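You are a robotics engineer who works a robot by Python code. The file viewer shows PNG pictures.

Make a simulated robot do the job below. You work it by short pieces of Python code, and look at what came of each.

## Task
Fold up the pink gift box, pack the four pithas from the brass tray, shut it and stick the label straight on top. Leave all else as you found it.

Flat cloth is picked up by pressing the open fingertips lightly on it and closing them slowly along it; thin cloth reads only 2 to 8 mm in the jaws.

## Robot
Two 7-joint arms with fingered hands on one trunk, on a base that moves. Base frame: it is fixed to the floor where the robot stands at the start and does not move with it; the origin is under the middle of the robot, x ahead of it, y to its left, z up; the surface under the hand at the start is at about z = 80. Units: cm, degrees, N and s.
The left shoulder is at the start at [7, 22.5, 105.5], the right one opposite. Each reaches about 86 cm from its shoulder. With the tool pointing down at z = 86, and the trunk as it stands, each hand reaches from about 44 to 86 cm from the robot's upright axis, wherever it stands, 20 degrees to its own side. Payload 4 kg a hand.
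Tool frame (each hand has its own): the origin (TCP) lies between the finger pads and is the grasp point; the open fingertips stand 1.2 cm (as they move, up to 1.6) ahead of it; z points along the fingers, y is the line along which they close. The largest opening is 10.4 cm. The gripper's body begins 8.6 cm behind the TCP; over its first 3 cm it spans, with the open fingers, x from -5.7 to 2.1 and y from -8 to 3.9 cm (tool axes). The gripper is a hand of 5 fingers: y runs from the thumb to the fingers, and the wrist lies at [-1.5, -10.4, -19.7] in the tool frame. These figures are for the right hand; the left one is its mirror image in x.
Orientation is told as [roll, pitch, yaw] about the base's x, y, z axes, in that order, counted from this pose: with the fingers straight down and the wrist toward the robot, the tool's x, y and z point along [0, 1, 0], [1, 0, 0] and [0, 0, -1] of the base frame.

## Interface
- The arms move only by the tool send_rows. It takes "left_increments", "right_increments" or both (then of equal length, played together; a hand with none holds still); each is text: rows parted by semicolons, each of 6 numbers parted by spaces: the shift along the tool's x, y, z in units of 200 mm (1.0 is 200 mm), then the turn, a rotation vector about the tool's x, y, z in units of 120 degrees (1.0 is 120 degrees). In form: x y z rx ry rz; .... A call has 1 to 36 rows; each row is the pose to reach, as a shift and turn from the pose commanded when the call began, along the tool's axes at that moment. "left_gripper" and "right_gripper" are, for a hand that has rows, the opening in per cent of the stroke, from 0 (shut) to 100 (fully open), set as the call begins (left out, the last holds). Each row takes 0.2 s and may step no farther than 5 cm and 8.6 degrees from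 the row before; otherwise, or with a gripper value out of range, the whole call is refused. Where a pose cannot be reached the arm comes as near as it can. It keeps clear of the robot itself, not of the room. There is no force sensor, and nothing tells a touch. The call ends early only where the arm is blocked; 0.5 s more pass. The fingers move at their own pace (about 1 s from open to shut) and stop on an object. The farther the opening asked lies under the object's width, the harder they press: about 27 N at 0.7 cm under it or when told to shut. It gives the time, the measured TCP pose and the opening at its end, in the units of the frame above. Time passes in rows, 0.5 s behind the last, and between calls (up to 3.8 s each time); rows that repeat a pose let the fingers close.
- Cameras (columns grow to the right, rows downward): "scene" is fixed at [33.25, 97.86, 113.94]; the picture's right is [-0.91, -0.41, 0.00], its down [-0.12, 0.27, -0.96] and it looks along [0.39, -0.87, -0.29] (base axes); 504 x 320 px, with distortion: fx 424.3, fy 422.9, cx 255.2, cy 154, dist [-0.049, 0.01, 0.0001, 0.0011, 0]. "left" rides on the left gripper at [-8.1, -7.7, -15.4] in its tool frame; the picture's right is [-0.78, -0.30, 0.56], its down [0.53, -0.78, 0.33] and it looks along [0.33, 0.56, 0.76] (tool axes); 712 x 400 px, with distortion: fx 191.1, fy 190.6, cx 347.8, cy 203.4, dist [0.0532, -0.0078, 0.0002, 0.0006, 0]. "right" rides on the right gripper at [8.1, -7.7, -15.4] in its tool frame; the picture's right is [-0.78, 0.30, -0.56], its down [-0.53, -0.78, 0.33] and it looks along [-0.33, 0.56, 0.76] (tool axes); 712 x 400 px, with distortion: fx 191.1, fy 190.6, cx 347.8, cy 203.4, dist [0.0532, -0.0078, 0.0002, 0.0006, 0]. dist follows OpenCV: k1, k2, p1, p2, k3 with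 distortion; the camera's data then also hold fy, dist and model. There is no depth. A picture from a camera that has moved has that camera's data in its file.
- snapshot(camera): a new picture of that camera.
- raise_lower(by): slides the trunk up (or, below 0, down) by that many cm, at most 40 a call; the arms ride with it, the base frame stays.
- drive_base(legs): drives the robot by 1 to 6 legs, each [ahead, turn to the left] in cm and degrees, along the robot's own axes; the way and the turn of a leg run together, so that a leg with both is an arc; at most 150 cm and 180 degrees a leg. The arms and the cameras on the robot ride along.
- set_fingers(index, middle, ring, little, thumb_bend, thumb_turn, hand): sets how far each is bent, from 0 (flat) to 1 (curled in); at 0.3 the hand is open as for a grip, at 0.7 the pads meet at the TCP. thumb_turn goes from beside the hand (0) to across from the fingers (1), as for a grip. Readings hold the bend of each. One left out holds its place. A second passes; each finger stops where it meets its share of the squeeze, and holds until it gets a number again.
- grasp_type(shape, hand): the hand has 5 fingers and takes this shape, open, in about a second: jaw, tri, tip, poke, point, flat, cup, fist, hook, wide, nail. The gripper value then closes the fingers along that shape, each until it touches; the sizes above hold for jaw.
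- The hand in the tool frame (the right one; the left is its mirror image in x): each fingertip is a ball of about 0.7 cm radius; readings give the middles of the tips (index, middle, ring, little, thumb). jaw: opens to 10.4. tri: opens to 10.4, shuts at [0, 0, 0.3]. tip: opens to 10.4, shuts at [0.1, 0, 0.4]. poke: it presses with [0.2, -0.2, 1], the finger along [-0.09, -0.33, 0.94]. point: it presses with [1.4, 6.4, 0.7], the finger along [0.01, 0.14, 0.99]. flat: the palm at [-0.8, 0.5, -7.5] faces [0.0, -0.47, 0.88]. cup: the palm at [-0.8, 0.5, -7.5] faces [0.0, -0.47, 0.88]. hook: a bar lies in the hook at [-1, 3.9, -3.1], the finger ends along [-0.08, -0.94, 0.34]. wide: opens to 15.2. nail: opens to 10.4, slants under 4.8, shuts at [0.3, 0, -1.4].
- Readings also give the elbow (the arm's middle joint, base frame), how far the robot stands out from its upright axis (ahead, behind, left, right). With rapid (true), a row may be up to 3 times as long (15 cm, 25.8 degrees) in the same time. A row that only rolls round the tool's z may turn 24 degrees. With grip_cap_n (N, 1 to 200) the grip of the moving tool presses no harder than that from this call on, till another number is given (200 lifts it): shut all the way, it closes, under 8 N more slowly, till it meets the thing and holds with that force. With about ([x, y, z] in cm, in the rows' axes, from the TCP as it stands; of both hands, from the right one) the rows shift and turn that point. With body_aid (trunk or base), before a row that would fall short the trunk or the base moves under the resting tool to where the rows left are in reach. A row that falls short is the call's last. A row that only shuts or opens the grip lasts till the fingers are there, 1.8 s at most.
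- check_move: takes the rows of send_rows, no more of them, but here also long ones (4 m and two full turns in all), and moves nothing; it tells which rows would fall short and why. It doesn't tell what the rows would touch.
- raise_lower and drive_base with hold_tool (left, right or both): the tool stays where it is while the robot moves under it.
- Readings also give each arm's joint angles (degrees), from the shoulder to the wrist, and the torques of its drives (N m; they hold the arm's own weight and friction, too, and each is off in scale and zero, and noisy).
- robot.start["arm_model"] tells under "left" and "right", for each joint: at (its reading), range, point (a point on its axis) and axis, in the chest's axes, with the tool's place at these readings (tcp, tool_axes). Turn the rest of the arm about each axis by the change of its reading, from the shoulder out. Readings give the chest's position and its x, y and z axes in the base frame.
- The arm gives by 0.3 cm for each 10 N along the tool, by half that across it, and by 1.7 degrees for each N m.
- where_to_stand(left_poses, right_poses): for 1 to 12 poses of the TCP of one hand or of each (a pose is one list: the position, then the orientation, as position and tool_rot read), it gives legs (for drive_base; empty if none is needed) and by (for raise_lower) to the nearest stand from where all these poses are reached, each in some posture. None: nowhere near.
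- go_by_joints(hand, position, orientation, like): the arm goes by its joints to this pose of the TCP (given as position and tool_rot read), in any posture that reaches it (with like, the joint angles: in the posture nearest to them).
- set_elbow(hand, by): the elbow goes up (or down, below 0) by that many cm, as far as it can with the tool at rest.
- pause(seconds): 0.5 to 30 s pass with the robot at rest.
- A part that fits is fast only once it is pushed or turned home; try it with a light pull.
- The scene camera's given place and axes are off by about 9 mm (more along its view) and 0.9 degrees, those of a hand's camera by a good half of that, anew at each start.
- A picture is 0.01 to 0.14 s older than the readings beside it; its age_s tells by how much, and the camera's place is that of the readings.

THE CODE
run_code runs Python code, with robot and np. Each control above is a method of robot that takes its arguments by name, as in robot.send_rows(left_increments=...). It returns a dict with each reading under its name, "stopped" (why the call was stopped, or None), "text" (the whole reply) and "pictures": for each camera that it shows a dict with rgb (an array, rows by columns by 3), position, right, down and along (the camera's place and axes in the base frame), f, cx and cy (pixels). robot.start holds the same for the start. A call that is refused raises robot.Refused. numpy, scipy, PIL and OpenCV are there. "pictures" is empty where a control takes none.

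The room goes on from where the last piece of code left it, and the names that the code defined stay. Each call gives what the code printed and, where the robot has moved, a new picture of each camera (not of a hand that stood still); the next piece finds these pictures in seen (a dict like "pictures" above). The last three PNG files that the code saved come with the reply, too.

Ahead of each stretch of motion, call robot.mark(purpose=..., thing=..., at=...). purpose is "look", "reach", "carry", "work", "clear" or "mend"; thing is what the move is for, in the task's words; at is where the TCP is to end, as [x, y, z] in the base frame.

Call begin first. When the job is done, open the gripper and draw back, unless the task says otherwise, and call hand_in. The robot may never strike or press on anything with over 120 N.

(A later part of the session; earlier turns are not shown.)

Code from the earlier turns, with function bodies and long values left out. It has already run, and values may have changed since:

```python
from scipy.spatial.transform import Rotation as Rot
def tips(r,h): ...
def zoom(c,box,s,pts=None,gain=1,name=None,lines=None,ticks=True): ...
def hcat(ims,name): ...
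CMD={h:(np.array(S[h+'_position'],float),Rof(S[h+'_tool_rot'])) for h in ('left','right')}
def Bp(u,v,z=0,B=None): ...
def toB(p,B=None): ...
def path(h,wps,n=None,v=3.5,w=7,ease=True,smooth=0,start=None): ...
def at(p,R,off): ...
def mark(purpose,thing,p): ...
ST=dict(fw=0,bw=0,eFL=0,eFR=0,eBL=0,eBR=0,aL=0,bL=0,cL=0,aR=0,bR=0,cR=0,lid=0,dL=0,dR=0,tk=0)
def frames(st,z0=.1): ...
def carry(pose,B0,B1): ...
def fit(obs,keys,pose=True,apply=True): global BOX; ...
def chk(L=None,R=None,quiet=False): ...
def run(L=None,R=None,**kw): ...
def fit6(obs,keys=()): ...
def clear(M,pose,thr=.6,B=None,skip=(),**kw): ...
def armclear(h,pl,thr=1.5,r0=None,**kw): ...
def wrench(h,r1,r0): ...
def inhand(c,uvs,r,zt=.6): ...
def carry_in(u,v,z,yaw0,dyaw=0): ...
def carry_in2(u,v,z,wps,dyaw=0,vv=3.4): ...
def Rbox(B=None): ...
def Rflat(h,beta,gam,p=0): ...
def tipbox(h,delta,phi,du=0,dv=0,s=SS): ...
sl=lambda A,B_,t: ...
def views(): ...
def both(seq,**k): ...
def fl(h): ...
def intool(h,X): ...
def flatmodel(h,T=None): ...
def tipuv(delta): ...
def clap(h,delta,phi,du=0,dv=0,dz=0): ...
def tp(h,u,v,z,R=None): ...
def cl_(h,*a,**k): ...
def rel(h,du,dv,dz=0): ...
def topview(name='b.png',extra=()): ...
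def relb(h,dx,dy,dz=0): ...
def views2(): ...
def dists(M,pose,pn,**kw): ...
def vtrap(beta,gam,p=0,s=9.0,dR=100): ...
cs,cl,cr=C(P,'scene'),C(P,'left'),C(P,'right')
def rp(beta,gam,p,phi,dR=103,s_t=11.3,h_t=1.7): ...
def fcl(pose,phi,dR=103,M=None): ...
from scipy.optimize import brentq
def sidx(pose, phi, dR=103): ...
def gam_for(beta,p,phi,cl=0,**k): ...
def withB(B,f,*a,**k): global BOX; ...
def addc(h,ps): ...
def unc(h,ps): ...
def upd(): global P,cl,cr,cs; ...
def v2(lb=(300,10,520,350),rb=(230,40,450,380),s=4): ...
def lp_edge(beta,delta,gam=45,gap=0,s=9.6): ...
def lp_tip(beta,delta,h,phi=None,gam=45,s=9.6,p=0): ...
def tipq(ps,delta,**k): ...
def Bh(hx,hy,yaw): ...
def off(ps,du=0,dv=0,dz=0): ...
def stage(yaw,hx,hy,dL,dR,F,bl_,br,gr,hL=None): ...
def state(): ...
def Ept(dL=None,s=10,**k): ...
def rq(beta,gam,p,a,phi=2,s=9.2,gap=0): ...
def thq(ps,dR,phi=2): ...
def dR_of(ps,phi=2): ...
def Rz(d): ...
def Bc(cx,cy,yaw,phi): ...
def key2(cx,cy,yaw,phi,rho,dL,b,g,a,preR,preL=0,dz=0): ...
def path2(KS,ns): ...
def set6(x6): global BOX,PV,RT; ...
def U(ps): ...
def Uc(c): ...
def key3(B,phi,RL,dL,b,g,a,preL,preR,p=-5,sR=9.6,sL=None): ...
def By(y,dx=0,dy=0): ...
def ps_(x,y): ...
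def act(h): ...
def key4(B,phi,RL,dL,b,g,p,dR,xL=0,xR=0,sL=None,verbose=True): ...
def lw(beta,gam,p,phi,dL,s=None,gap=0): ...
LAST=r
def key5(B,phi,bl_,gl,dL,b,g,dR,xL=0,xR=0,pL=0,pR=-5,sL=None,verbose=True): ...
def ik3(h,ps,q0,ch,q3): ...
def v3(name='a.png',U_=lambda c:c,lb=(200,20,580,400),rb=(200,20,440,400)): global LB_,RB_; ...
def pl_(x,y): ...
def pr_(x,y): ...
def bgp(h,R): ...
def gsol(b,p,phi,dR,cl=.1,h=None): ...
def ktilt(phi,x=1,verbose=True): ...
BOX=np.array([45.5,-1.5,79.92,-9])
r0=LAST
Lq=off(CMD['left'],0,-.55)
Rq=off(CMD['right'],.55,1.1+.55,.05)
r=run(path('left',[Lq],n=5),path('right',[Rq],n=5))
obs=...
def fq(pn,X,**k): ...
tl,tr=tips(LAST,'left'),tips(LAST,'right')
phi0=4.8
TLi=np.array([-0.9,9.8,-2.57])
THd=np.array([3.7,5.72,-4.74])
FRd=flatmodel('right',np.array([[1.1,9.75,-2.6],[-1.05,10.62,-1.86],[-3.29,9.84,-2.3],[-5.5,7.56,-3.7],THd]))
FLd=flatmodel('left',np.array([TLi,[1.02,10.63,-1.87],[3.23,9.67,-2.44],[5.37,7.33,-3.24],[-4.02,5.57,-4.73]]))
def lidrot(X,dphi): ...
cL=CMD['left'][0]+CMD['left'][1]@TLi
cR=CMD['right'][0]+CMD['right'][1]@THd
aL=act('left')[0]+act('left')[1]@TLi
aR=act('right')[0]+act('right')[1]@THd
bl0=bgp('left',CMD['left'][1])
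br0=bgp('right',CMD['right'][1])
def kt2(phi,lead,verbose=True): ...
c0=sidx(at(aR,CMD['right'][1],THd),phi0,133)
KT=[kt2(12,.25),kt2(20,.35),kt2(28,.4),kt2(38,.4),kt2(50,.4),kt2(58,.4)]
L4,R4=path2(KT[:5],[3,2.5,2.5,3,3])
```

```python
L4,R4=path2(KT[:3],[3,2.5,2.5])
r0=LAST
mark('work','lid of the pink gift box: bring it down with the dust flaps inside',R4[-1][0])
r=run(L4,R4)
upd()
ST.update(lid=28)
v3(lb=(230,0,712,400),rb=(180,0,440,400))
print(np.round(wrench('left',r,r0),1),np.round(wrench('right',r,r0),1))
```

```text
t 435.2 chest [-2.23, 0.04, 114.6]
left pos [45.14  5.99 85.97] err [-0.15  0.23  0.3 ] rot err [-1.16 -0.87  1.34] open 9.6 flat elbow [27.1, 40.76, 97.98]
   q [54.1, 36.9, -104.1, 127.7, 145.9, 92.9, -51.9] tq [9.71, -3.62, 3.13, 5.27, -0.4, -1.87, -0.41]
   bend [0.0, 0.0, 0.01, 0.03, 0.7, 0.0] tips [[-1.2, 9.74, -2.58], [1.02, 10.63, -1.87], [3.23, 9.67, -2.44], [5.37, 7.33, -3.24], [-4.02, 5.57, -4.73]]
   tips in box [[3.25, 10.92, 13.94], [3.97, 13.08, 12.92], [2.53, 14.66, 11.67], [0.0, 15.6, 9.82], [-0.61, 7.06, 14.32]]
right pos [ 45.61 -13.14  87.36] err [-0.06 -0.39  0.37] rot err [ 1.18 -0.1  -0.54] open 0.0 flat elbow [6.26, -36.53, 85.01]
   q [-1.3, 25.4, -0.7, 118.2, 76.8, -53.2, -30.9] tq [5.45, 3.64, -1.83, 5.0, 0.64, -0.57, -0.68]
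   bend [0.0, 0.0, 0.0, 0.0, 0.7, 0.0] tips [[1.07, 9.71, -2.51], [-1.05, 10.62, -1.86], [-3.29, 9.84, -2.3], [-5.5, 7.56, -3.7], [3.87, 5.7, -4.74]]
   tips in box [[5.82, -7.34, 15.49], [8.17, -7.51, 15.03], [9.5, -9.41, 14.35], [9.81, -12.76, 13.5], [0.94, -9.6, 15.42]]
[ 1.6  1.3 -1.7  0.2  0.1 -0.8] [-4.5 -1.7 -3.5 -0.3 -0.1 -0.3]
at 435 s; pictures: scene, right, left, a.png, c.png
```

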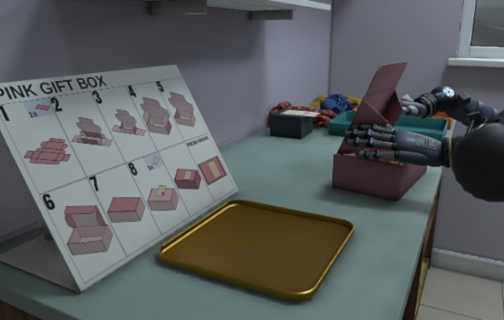

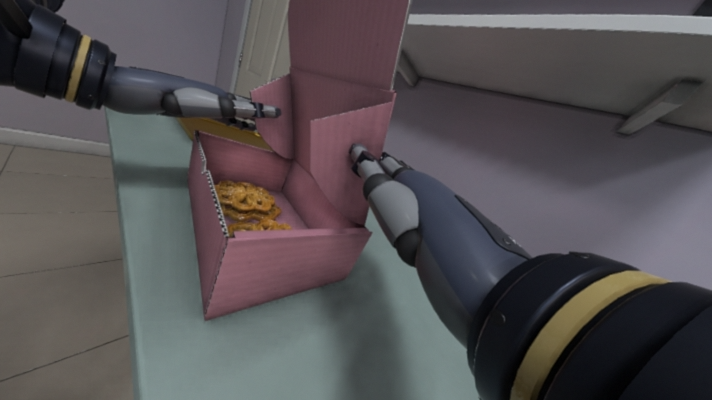

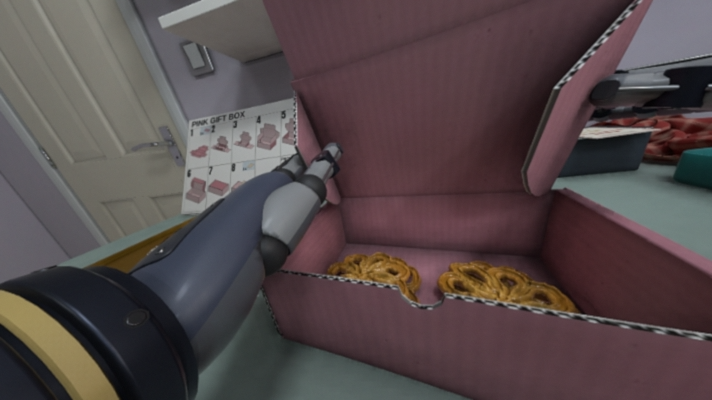

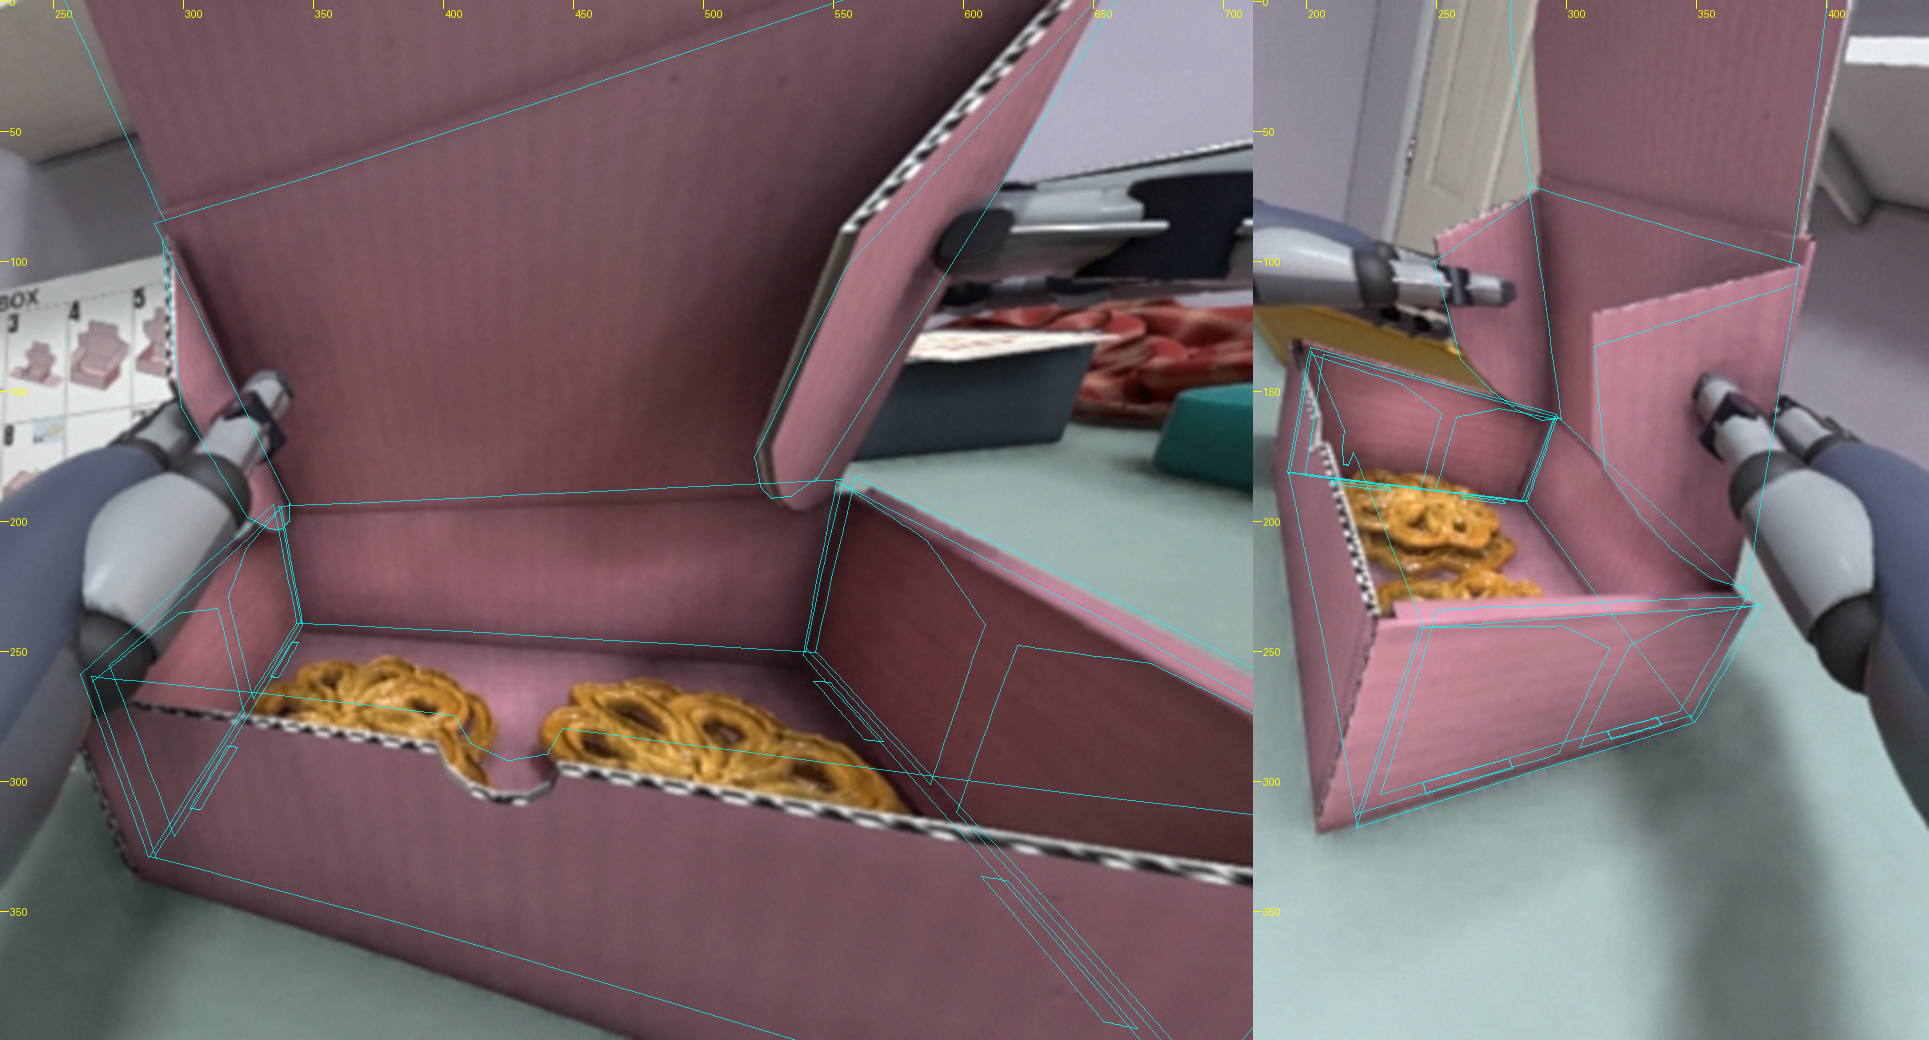

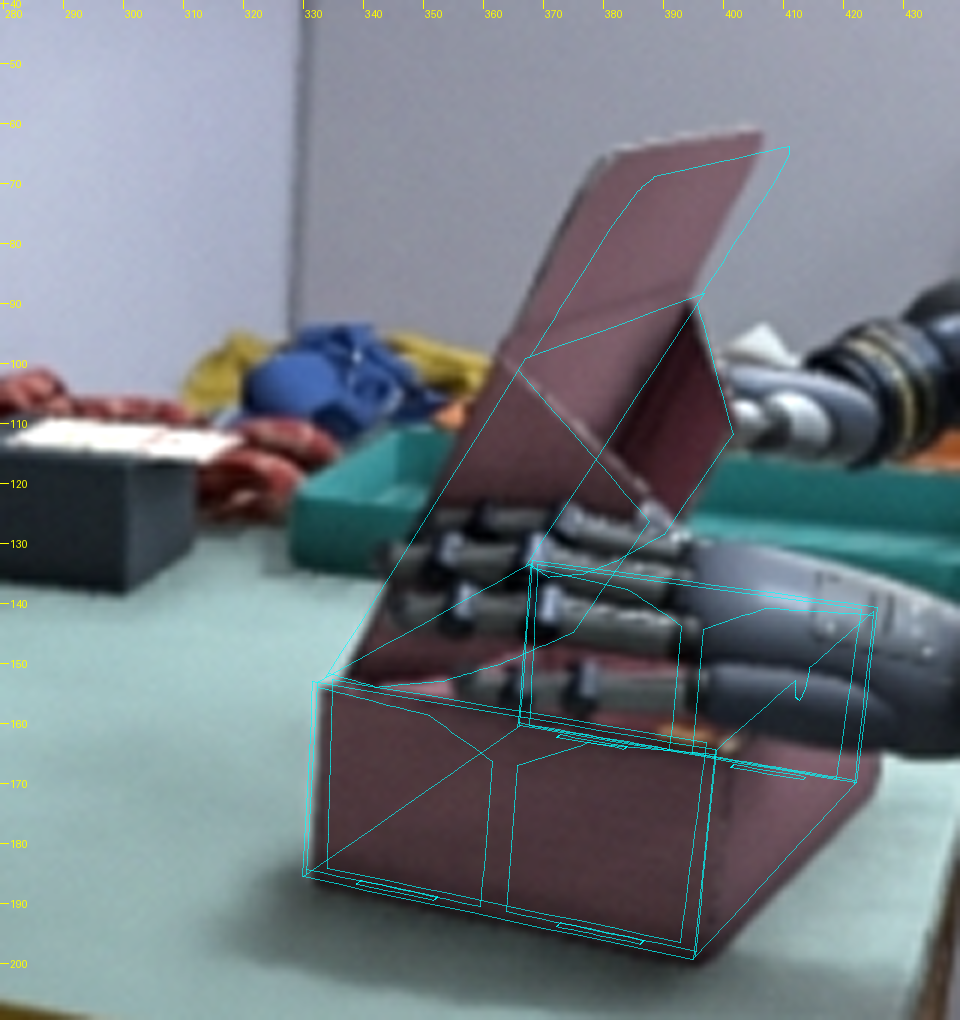

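```python
obs=[(cl,'lid',(28.85,10.7),pl_(160,213)),(cl,'lid',(14.74,10.55),pl_(290,514)),(cl,'lid',(14.74,-10.55),pl_(838,492)),(cl,'base',(-7.3,11.7,0),pl_(135,875)),(cl,'dR',(25.87,-17.1),pl_(846,232)),(cl,'dR',(20.94,-17.1),pl_(763,440)),(cl,'dL',(25.87,17.1),pl_(172,385)),
(cr,'base',(-7.3,-11.7,0),pr_(1317,833)),(cr,'owR',(-7.25,-19.17,0),pr_(1378,628)),(cr,'owL',(-7.25,19.17,0),pr_(1292,340)),(cr,'lid',(28.85,-10.7),pr_(1816,240)),(cr,'dR',(25.87,-17.1),pr_(1593,315)),(cr,'dL',(25.87,17.1),pr_(1435,238)),
(cs,'base',(-7.3,11.7,0),ps_(705,965)),(cs,'base',(7.3,11.7,0),ps_(312,885)),(cs,'lid',(28.85,10.7),ps_(497,350)),(cs,'base',(-7.3,-11.7,0),ps_(875,795))]
fit(obs,['lid','dR','dL']);fit6(obs,['lid','dR','dL']);state()
tl,tr=tips(LAST,'left'),tips(LAST,'right')
print('L idx tip on flap',fq('dL',tl[0]),'on lid',fq('lid',tl[0]),'R thumb on flap',fq('dR',tr[4]),'R idx on lid',fq('lid',tr[0]))
B0=BOX.copy();phi0=ST['lid']
cL=CMD['left'][0]+CMD['left'][1]@TLi;cR=CMD['right'][0]+CMD['right'][1]@THd
aL=act('left')[0]+act('left')[1]@TLi;aR=act('right')[0]+act('right')[1]@THd
print('cmd-act',Rbox().T@(cL-aL),Rbox().T@(cR-aR))
bl0=bgp('left',CMD['left'][1]);br0=bgp('right',CMD['right'][1]);print(np.round(bl0,1),np.round(br0,1))
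c0=max(0.05,min(.15,sidx(at(aR,CMD['right'][1],THd),phi0,133)));print('c0',c0,sidx(at(aR,CMD['right'][1],THd),phi0,133))
KT=[kt2(32,0),kt2(41,0),kt2(50,0)]
L4,R4=path2(KT,[2.5,2.5,3]);chk(L4,R4)
```

```text
box [ 44.98  -0.94  79.92 -10.4 ] {'lid': 24.0, 'dR': 135.0, 'dL': 107.9} res [2.8, 2.0, 1.5, 1.0, 2.5, 1.8, 1.2, 3.9, 0.5, 2.7, 3.3, 3.1, 3.0, 0.5, 0.7, 3.1, 1.3]
[ 44.97  -0.98  79.87  -0.4    0.03 -10.46  23.53 134.16 107.95] [2.2 1.3 1.7 0.2 3.3 1.  1.  4.  0.4 3.1 2.7 2.7 3.5 1.  0.4 2.2 1.5]
{'idx-lid+': -0.0, 'idx-dL-': -0.2, 'palm-dL-': 0.9, 'idx1-dL-': 0.0, 'idx2-dL-': -0.0, 'th-dL+': 1.1} [[3.75, 11.0, 13.94], [4.42, 13.17, 12.92], [2.95, 14.72, 11.67], [0.4, 15.6, 9.82], [-0.03, 7.05, 14.32]]
{'idx-lid-': 1.2, 'idx1-lid-': 0.1, 'th-lid+': 0.9, 'idx2-lid-': 0.1, 'idx1-dR+': 0.2, 'th-dR-': -0.4, 'idx2-dR+': 0.1} [[6.72, -7.21, 15.49], [9.07, -7.33, 15.03], [10.44, -9.19, 14.35], [10.82, -12.53, 13.5], [1.89, -9.57, 15.42]]
L idx tip on flap [ 7.22  0.41 -0.5 ] on lid [7.22 0.45 0.68] R thumb on flap [ 9.33  1.87 -0.39] R idx on lid [ 7.41 -3.34 -2.66]
cmd-act [ 0.44 -0.45 -0.32] [-0.05  0.55 -0.42]
[-17.4  61.8 -10.5] [56.9 76.5 -9.1]
c0 0.13464127685809824 0.13464127685809824
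32 g 84 L {'idx-lid+': 0.2, 'idx-dL-': 0.1, 'palm-dL-': 0.6, 'idx1-dL-': 0.3, 'idx2-dL-': 0.1, 'th-dL+': 0.9} R {'idx1-lid-': 0.2, 'th-lid+': 0.7, 'idx2-lid-': 0.1}
41 g 92 L {'idx-lid+': 0.2, 'idx-dL-': 0.1, 'idx1-dL-': 0.2, 'palm-dL-': 0.2, 'idx2-dL-': -0.0, 'ring2-owL-': 0.9, 'palm-owL-': 0.9, 'ring2-topL-': 0.8, 'palm-topL-': 1.0} R {'idx1-lid-': 0.2, 'th-lid+': 0.7, 'idx2-lid-': 0.1}
50 g 100 L {'th2-fw-': 0.7, 'ring2-fw-': 0.3, 'palm-fw-': 0.2, 'mid2-fw-': 0.6, 'idx-lid+': 0.2, 'ring2-eFL-': 0.3, 'palm-eFL-': 0.2, 'mid2-eFL+': 0.7, 'idx-dL-': 0.1, 'idx1-dL-': 0.1, 'palm-dL-': 0.4, 'idx2-dL-': -0.2, 'ring2-owL-': 0.0, 'palm-owL+': 0.1, 'mid2-owL+': 0.8, 'ring2-topL-': 0.2, 'palm-topL-': 0.1, 'mid2-topL-': 0.5} R {'idx1-lid-': 0.2, 'th-lid+': 0.7, 'idx2-lid-': 0.1}
9 rows: every row is in reach
at 435 s; pictures: scene
```

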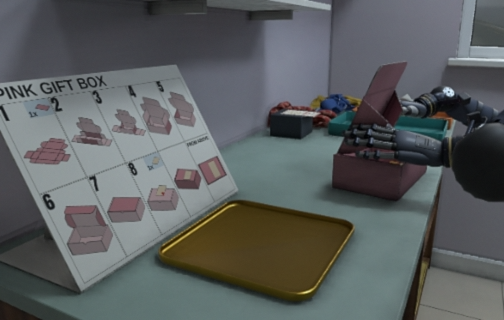

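```python
def kt3(phi,pL,gL,pR,verbose=True):
    RL=Rflat('left',bl0[0],gL,pL)
    xl=lidrot(aL,phi-phi0);xr=lidrot(aR,phi-phi0)
    f=lambda g:sidx(at(xr,Rflat('right',br0[0],g,pR),THd),phi,133)-c0
    gs=np.arange(br0[1]-8,125,2.);v=np.array([f(g) for g in gs]);i=np.where(v>0)[0];g=brentq(f,gs[i[0]-1],gs[i[0]]) if len(i) and i[0]>0 else gs[v.argmax()]
    RR=Rflat('right',br0[0],g,pR)
    if verbose: print(phi,'g',round(g),'L',{k:v for k,v in clear(FLd,at(xl,RL,TLi),1.,lid=phi).items() if 'iwL' not in k and 'eFL' not in k},'R',{k:v for k,v in clear(FRd,at(xr,RR,THd),1.,lid=phi).items() if 'dR' not in k})
    return at(xl+(cL-aL),RL,TLi),at(xr+(cR-aR),RR,THd)
KT=[kt3(33,-10,63,-10),kt3(43,-7,65,-11),kt3(54,-3,66,-12)]
L4,R4=path2(KT,[2.5,2.5,3.5]);chk(L4,R4)
for dx in (8,11.5):
    sh=np.array([dx,-1.,0]);L5=path('left',[(L4[-1][0]+sh,L4[-1][1])],n=9,start=L4[-1]);R5=path('right',[(R4[-1][0]+sh,R4[-1][1])],n=9,start=R4[-1]);chk(L4+L5,R4+R5)
print(armclear('left',[KT[-1][0]],3,lid=54),armclear('right',[KT[-1][1]],3,lid=54))
```

```text
33 g 85 L {'idx-lid+': 0.2, 'idx-dL-': 0.1, 'palm-dL-': 0.4, 'idx1-dL-': 0.2, 'idx2-dL-': 0.1, 'th-dL+': 1.0} R {'idx1-lid-': 0.2, 'th-lid+': 0.7, 'idx2-lid-': 0.1}
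43 g 93 L {'idx-lid+': 0.2, 'idx-dL-': 0.1, 'idx1-dL-': 0.0, 'palm-dL-': 0.4, 'idx2-dL-': -0.2} R {'idx1-lid-': 0.2, 'th-lid+': 0.7, 'idx2-lid-': 0.1}
54 g 103 L {'idx-lid+': 0.2, 'idx1-lid+': 0.6, 'idx-dL-': -0.0, 'idx1-dL-': -0.3, 'palm-dL-': 0.9, 'idx2-dL-': -0.5} R {'idx-lid-': 1.0, 'idx1-lid-': 0.2, 'th-lid+': 0.7, 'idx2-lid-': 0.1}
9 rows: every row is in reach
18 rows: every row is in reach
18 rows: every row is in reach
[({}, np.float64(0.0))] [({}, np.float64(0.0))]
at 435 s; pictures: scene
```

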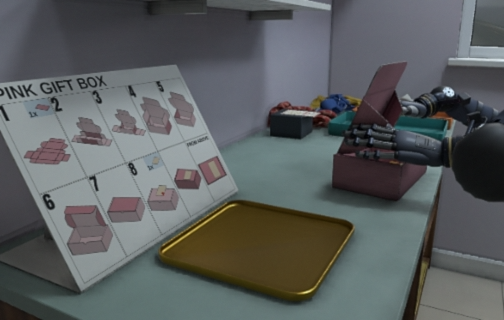

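```python
r0=LAST
mark('work','lid of the pink gift box: bring it down with the dust flaps inside',R4[-1][0])
r=run(L4,R4)
upd()
ST.update(lid=53)
v3(lb=(230,0,712,400),rb=(150,0,440,400))
```

```text
t 437.5 chest [-2.19, 0.01, 114.6]
left pos [41.47  6.64 83.79] err [-0.22  0.04  0.01] rot err [-0.32  0.04  0.62] open 9.6 flat elbow [26.38, 40.97, 97.47]
   q [52.1, 37.5, -104.0, 132.3, 152.8, 95.9, -57.0] tq [11.31, -0.66, 5.55, 5.74, -1.67, -0.4, -0.04]
   bend [0.02, 0.0, 0.01, 0.02, 0.7, 0.0] tips [[-1.3, 9.48, -2.31], [1.02, 10.63, -1.87], [3.23, 9.67, -2.44], [5.44, 7.39, -3.42], [-4.02, 5.57, -4.73]]
   tips in box [[1.28, 10.4, 10.72], [1.8, 12.86, 9.98], [0.16, 14.46, 9.05], [-2.73, 15.54, 7.82], [-2.41, 6.7, 11.85]]
right pos [ 44.72 -14.48  85.35] err [-0.14 -0.17  0.43] rot err [ 1.34 -0.28 -0.17] open 0.0 flat elbow [0.63, -35.88, 84.77]
   q [-12.2, 24.3, -1.6, 125.0, 66.4, -39.0, -52.0] tq [2.73, 4.38, -1.28, 3.27, -0.16, -0.97, -0.51]
   bend [0.0, 0.0, 0.0, 0.0, 0.7, 0.0] tips [[1.07, 9.71, -2.51], [-1.05, 10.62, -1.86], [-3.29, 9.84, -2.3], [-5.5, 7.56, -3.7], [3.87, 5.7, -4.74]]
   tips in box [[3.23, -7.23, 13.37], [5.54, -7.54, 13.93], [6.82, -9.57, 14.21], [7.09, -13.03, 14.21], [-1.45, -9.34, 11.79]]
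at 438 s; pictures: scene, right, left, c.png
```

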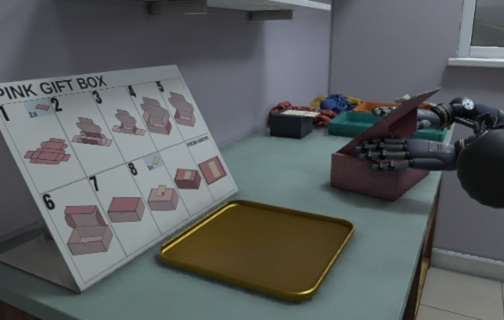

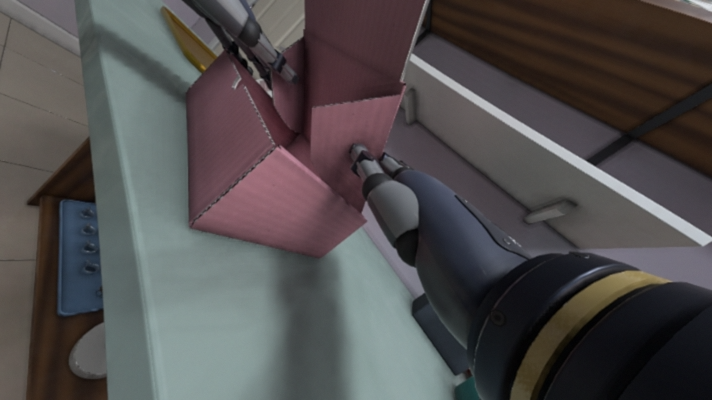

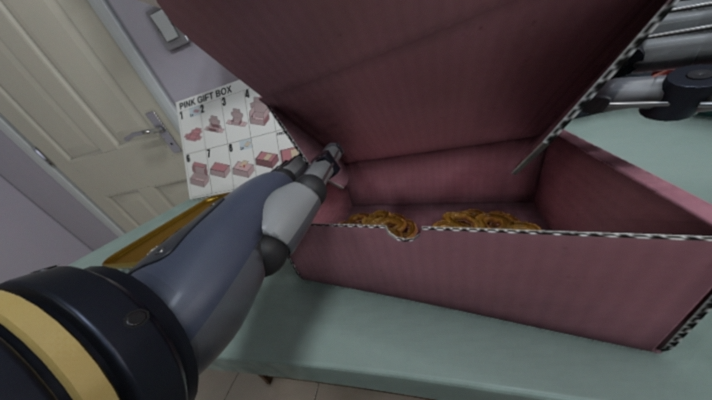

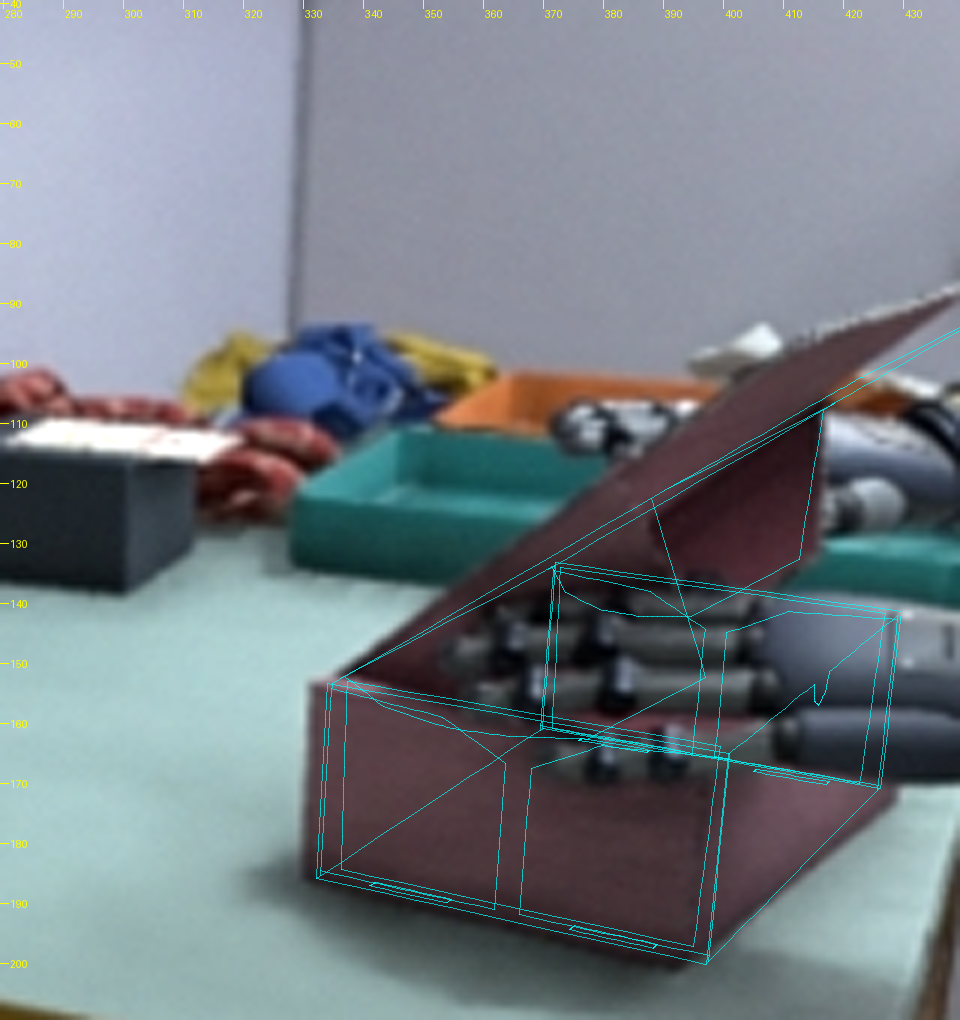

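```python
a=zoom(cl,(230,60,712,380),2.6,gain=2); b=zoom(cr,(170,0,440,280),3.2,gain=1.6); hcat([a,b],'a.png')
zoom(cs,(320,70,460,210),7,gain=1.7,name='c.png')
```

```text
at 438 s; pictures: c.png
```

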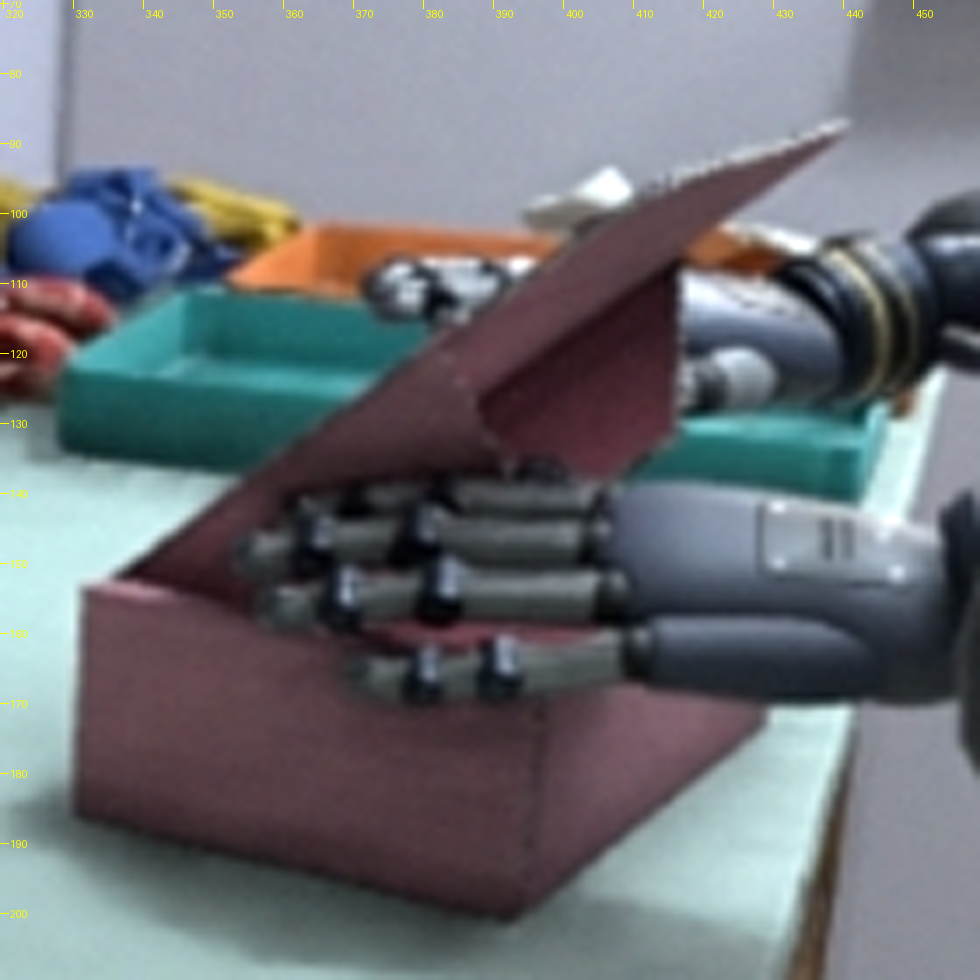

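```python
zoom(cl,(230,60,712,380),3,gain=2,name='l.png'); zoom(cr,(170,0,440,280),4,gain=1.6,name='r.png')
```

```text
at 438 s; pictures: l.png, r.png
```

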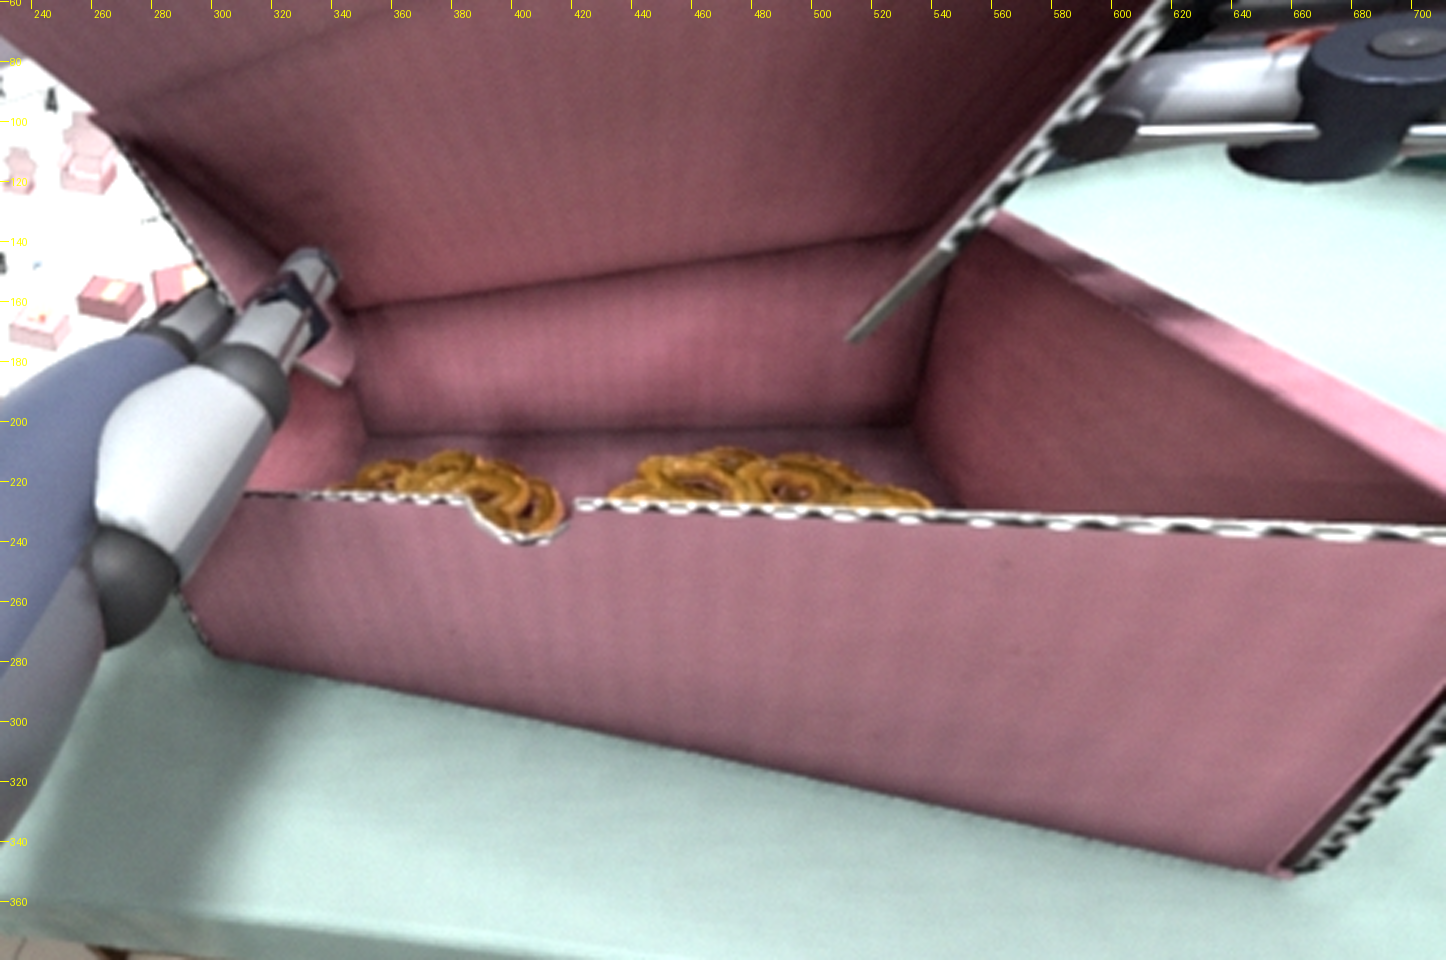

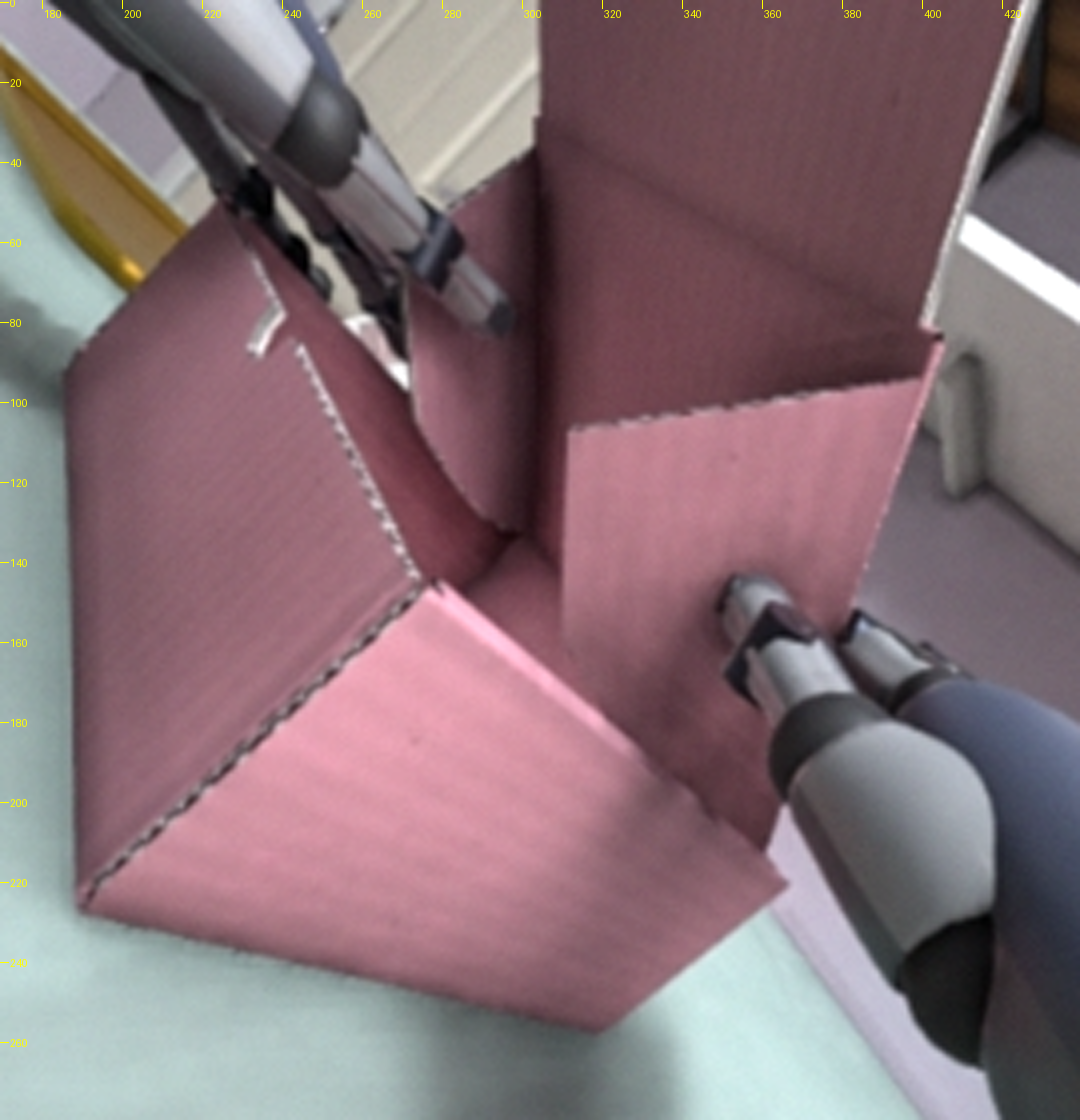

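```python
def Z(x0,y0,s): return lambda x,y:(x0+x/s-.5,y0+y/s-.5)
zl,zr,zs=Z(230,60,3),Z(170,0,4),Z(320,70,7)
ST.update(lid=48,dL=120)
obs=[(cl,'lid',(28.85,10.7),zl(88,113)),(cl,'base',(-7.3,11.7,0),zl(213,655)),(cl,'base',(-7.3,-11.7,0),zl(1293,877)),(cl,'dR',(20.94,-17.1),zl(848,341)),(cl,'dL',(20.94,17.1),zl(341,385)),(cl,'base',(7.1,10.75,.15),zl(368,437)),(cl,'base',(7.1,-10.75,.15),zl(912,425)),
(cr,'base',(-7.3,-11.7,0),zr(78,912)),(cr,'owR',(-7.25,-19.17,0),zr(425,590)),(cr,'base',(7.3,-11.7,0),zr(600,1032)),(cr,'owR',(7.25,-19.17,0),zr(790,883)),(cr,'lid',(28.85,-10.7),zr(945,335)),(cr,'lid',(28.85,10.7),zr(533,118)),(cr,'dR',(25.87,-17.1),zr(568,432)),(cr,'base',(-7.3,11.7,0),zr(66,375)),
(cs,'base',(-7.3,11.7,0),zs(515,922)),(cs,'base',(7.3,11.7,0),zs(75,815)),(cs,'owL',(7.25,19.17,0),zs(82,588))]
fit(obs,['lid','dR','dL']);fit6(obs,['lid','dR','dL']);state()
tl,tr=tips(LAST,'left'),tips(LAST,'right')
print('L idx tip on flap',fq('dL',tl[0]),'on lid',fq('lid',tl[0]),'R thumb on flap',fq('dR',tr[4]),'R idx on lid',fq('lid',tr[0]))
print([np.round(Bp(u,v),1) for u in(-7.25,7.25) for v in (-11.6,11.6)])
```

```text
box [ 44.89  -0.35  79.92 -13.88] {'lid': 48.6, 'dR': 126.7, 'dL': 123.3} res [1.4, 0.3, 0.8, 1.6, 1.3, 1.2, 2.2, 3.0, 1.2, 1.6, 1.6, 4.6, 2.2, 2.3, 1.1, 0.6, 0.6, 0.5]
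[ 44.91  -0.37  80.01  -0.17  -0.48 -13.92  48.58 126.74 123.55] [2.5 0.3 0.5 2.7 1.8 1.5 2.1 2.1 0.4 0.8 0.3 2.  0.9 1.2 0.8 0.6 0.8 0.9]
{'lit2-fw-': 1.2, 'ring2-fw-': 1.1, 'palm-fw-': 1.0, 'idx-lid+': 1.1, 'lit2-eFL-': 1.2, 'ring2-eFL+': 1.1, 'palm-eFL-': 1.0, 'idx-dL-': -0.3, 'idx1-dL-': -0.3, 'th-dL+': 0.8, 'idx2-dL-': -0.3, 'lit2-owL-': 0.9, 'ring2-owL+': 1.0, 'palm-owL-': 0.9, 'lit2-topL-': 1.1, 'ring2-topL-': 1.0, 'palm-topL-': 1.1, 'ring2-iwL+': 1.2} [[0.87, 9.9, 10.72], [1.25, 12.39, 9.98], [-0.49, 13.89, 9.05], [-3.44, 14.79, 7.82], [-2.59, 5.99, 11.85]]
{'idx-lid-': 0.7, 'idx1-lid-': 0.0, 'idx2-lid-': 0.1, 'idx-dR+': 1.2, 'idx1-dR+': 0.1, 'th-dR-': -0.1, 'idx2-dR-': 0.1} [[3.89, -7.57, 13.37], [6.22, -7.75, 13.93], [7.62, -9.69, 14.21], [8.09, -13.13, 14.21], [-0.66, -9.96, 11.79]]
L idx tip on flap [ 6.84  1.89 -0.37] on lid [ 6.84 -0.65  1.94] R thumb on flap [ 8.7   1.99 -0.65] R idx on lid [ 6.32 -2.98 -2.04]
[array([35.1, -9.9, 79.9]), array([40.6, 12.6, 79.9]), array([ 49.1, -13.4,  79.9]), array([54.7,  9.2, 79.9])]
at 438 s; pictures: none, as the robot has not moved
```

```python
B0=BOX.copy();B1=np.array([56.0,-1.2,79.92,-11])
Lq=carry(off(CMD['left'],0,-.1,-.1),B0,B1);Rq=carry(off(CMD['right'],0,.1,-.15),B0,B1)
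L5=path('left',[Lq],n=10);R5=path('right',[Rq],n=10)
if chk(L5,R5):
    mark('carry','pink gift box: slide it back from the table edge',Rq[0])
    r=run(L5,R5);upd();BOX=B1.copy()
    v3(lb=(230,40,680,400),rb=(160,0,440,300))
```

```text
10 rows: every row is in reach
t 440.0 chest [-2.06, 0.04, 114.6]
left pos [52.31  5.39 84.  ] err [-0.12 -0.09  0.32] rot err [-0.17 -0.57  0.4 ] open 0.0 flat elbow [28.75, 38.63, 98.77]
   q [57.0, 33.1, -95.2, 116.1, 163.1, 84.3, -58.2] tq [13.0, -0.75, 6.14, 4.33, -1.32, -0.25, 0.12]
   bend [0.0, 0.0, 0.01, 0.0, 0.7, 0.0] tips [[-1.19, 9.66, -2.47], [1.02, 10.63, -1.87], [3.23, 9.67, -2.44], [5.52, 7.52, -3.47], [-4.02, 5.57, -4.73]]
   tips in box [[11.43, 11.72, 11.17], [11.71, 14.03, 10.27], [9.91, 15.45, 9.34], [6.96, 16.36, 8.15], [8.16, 7.45, 12.09]]
right pos [ 56.68 -15.25  84.86] err [-0.01 -0.2   0.09] rot err [ 0.39  0.14 -0.34] open 9.61 flat elbow [12.59, -35.6, 85.31]
   q [10.8, 24.1, -8.0, 101.5, 74.6, -42.8, -59.3] tq [9.03, 3.96, 2.37, 5.66, 0.52, 1.06, -0.18]
   bend [0.0, 0.0, 0.0, 0.0, 0.7, 0.0] tips [[1.22, 9.7, -2.75], [-1.05, 10.62, -1.86], [-3.29, 9.84, -2.3], [-5.5, 7.56, -3.7], [3.61, 5.8, -4.75]]
   tips in box [[15.17, -5.34, 12.9], [17.74, -5.34, 13.32], [19.23, -7.21, 13.63], [19.87, -10.62, 13.69], [11.22, -7.98, 11.37]]
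at 440 s; pictures: scene, right, left, a.png, c.png
```

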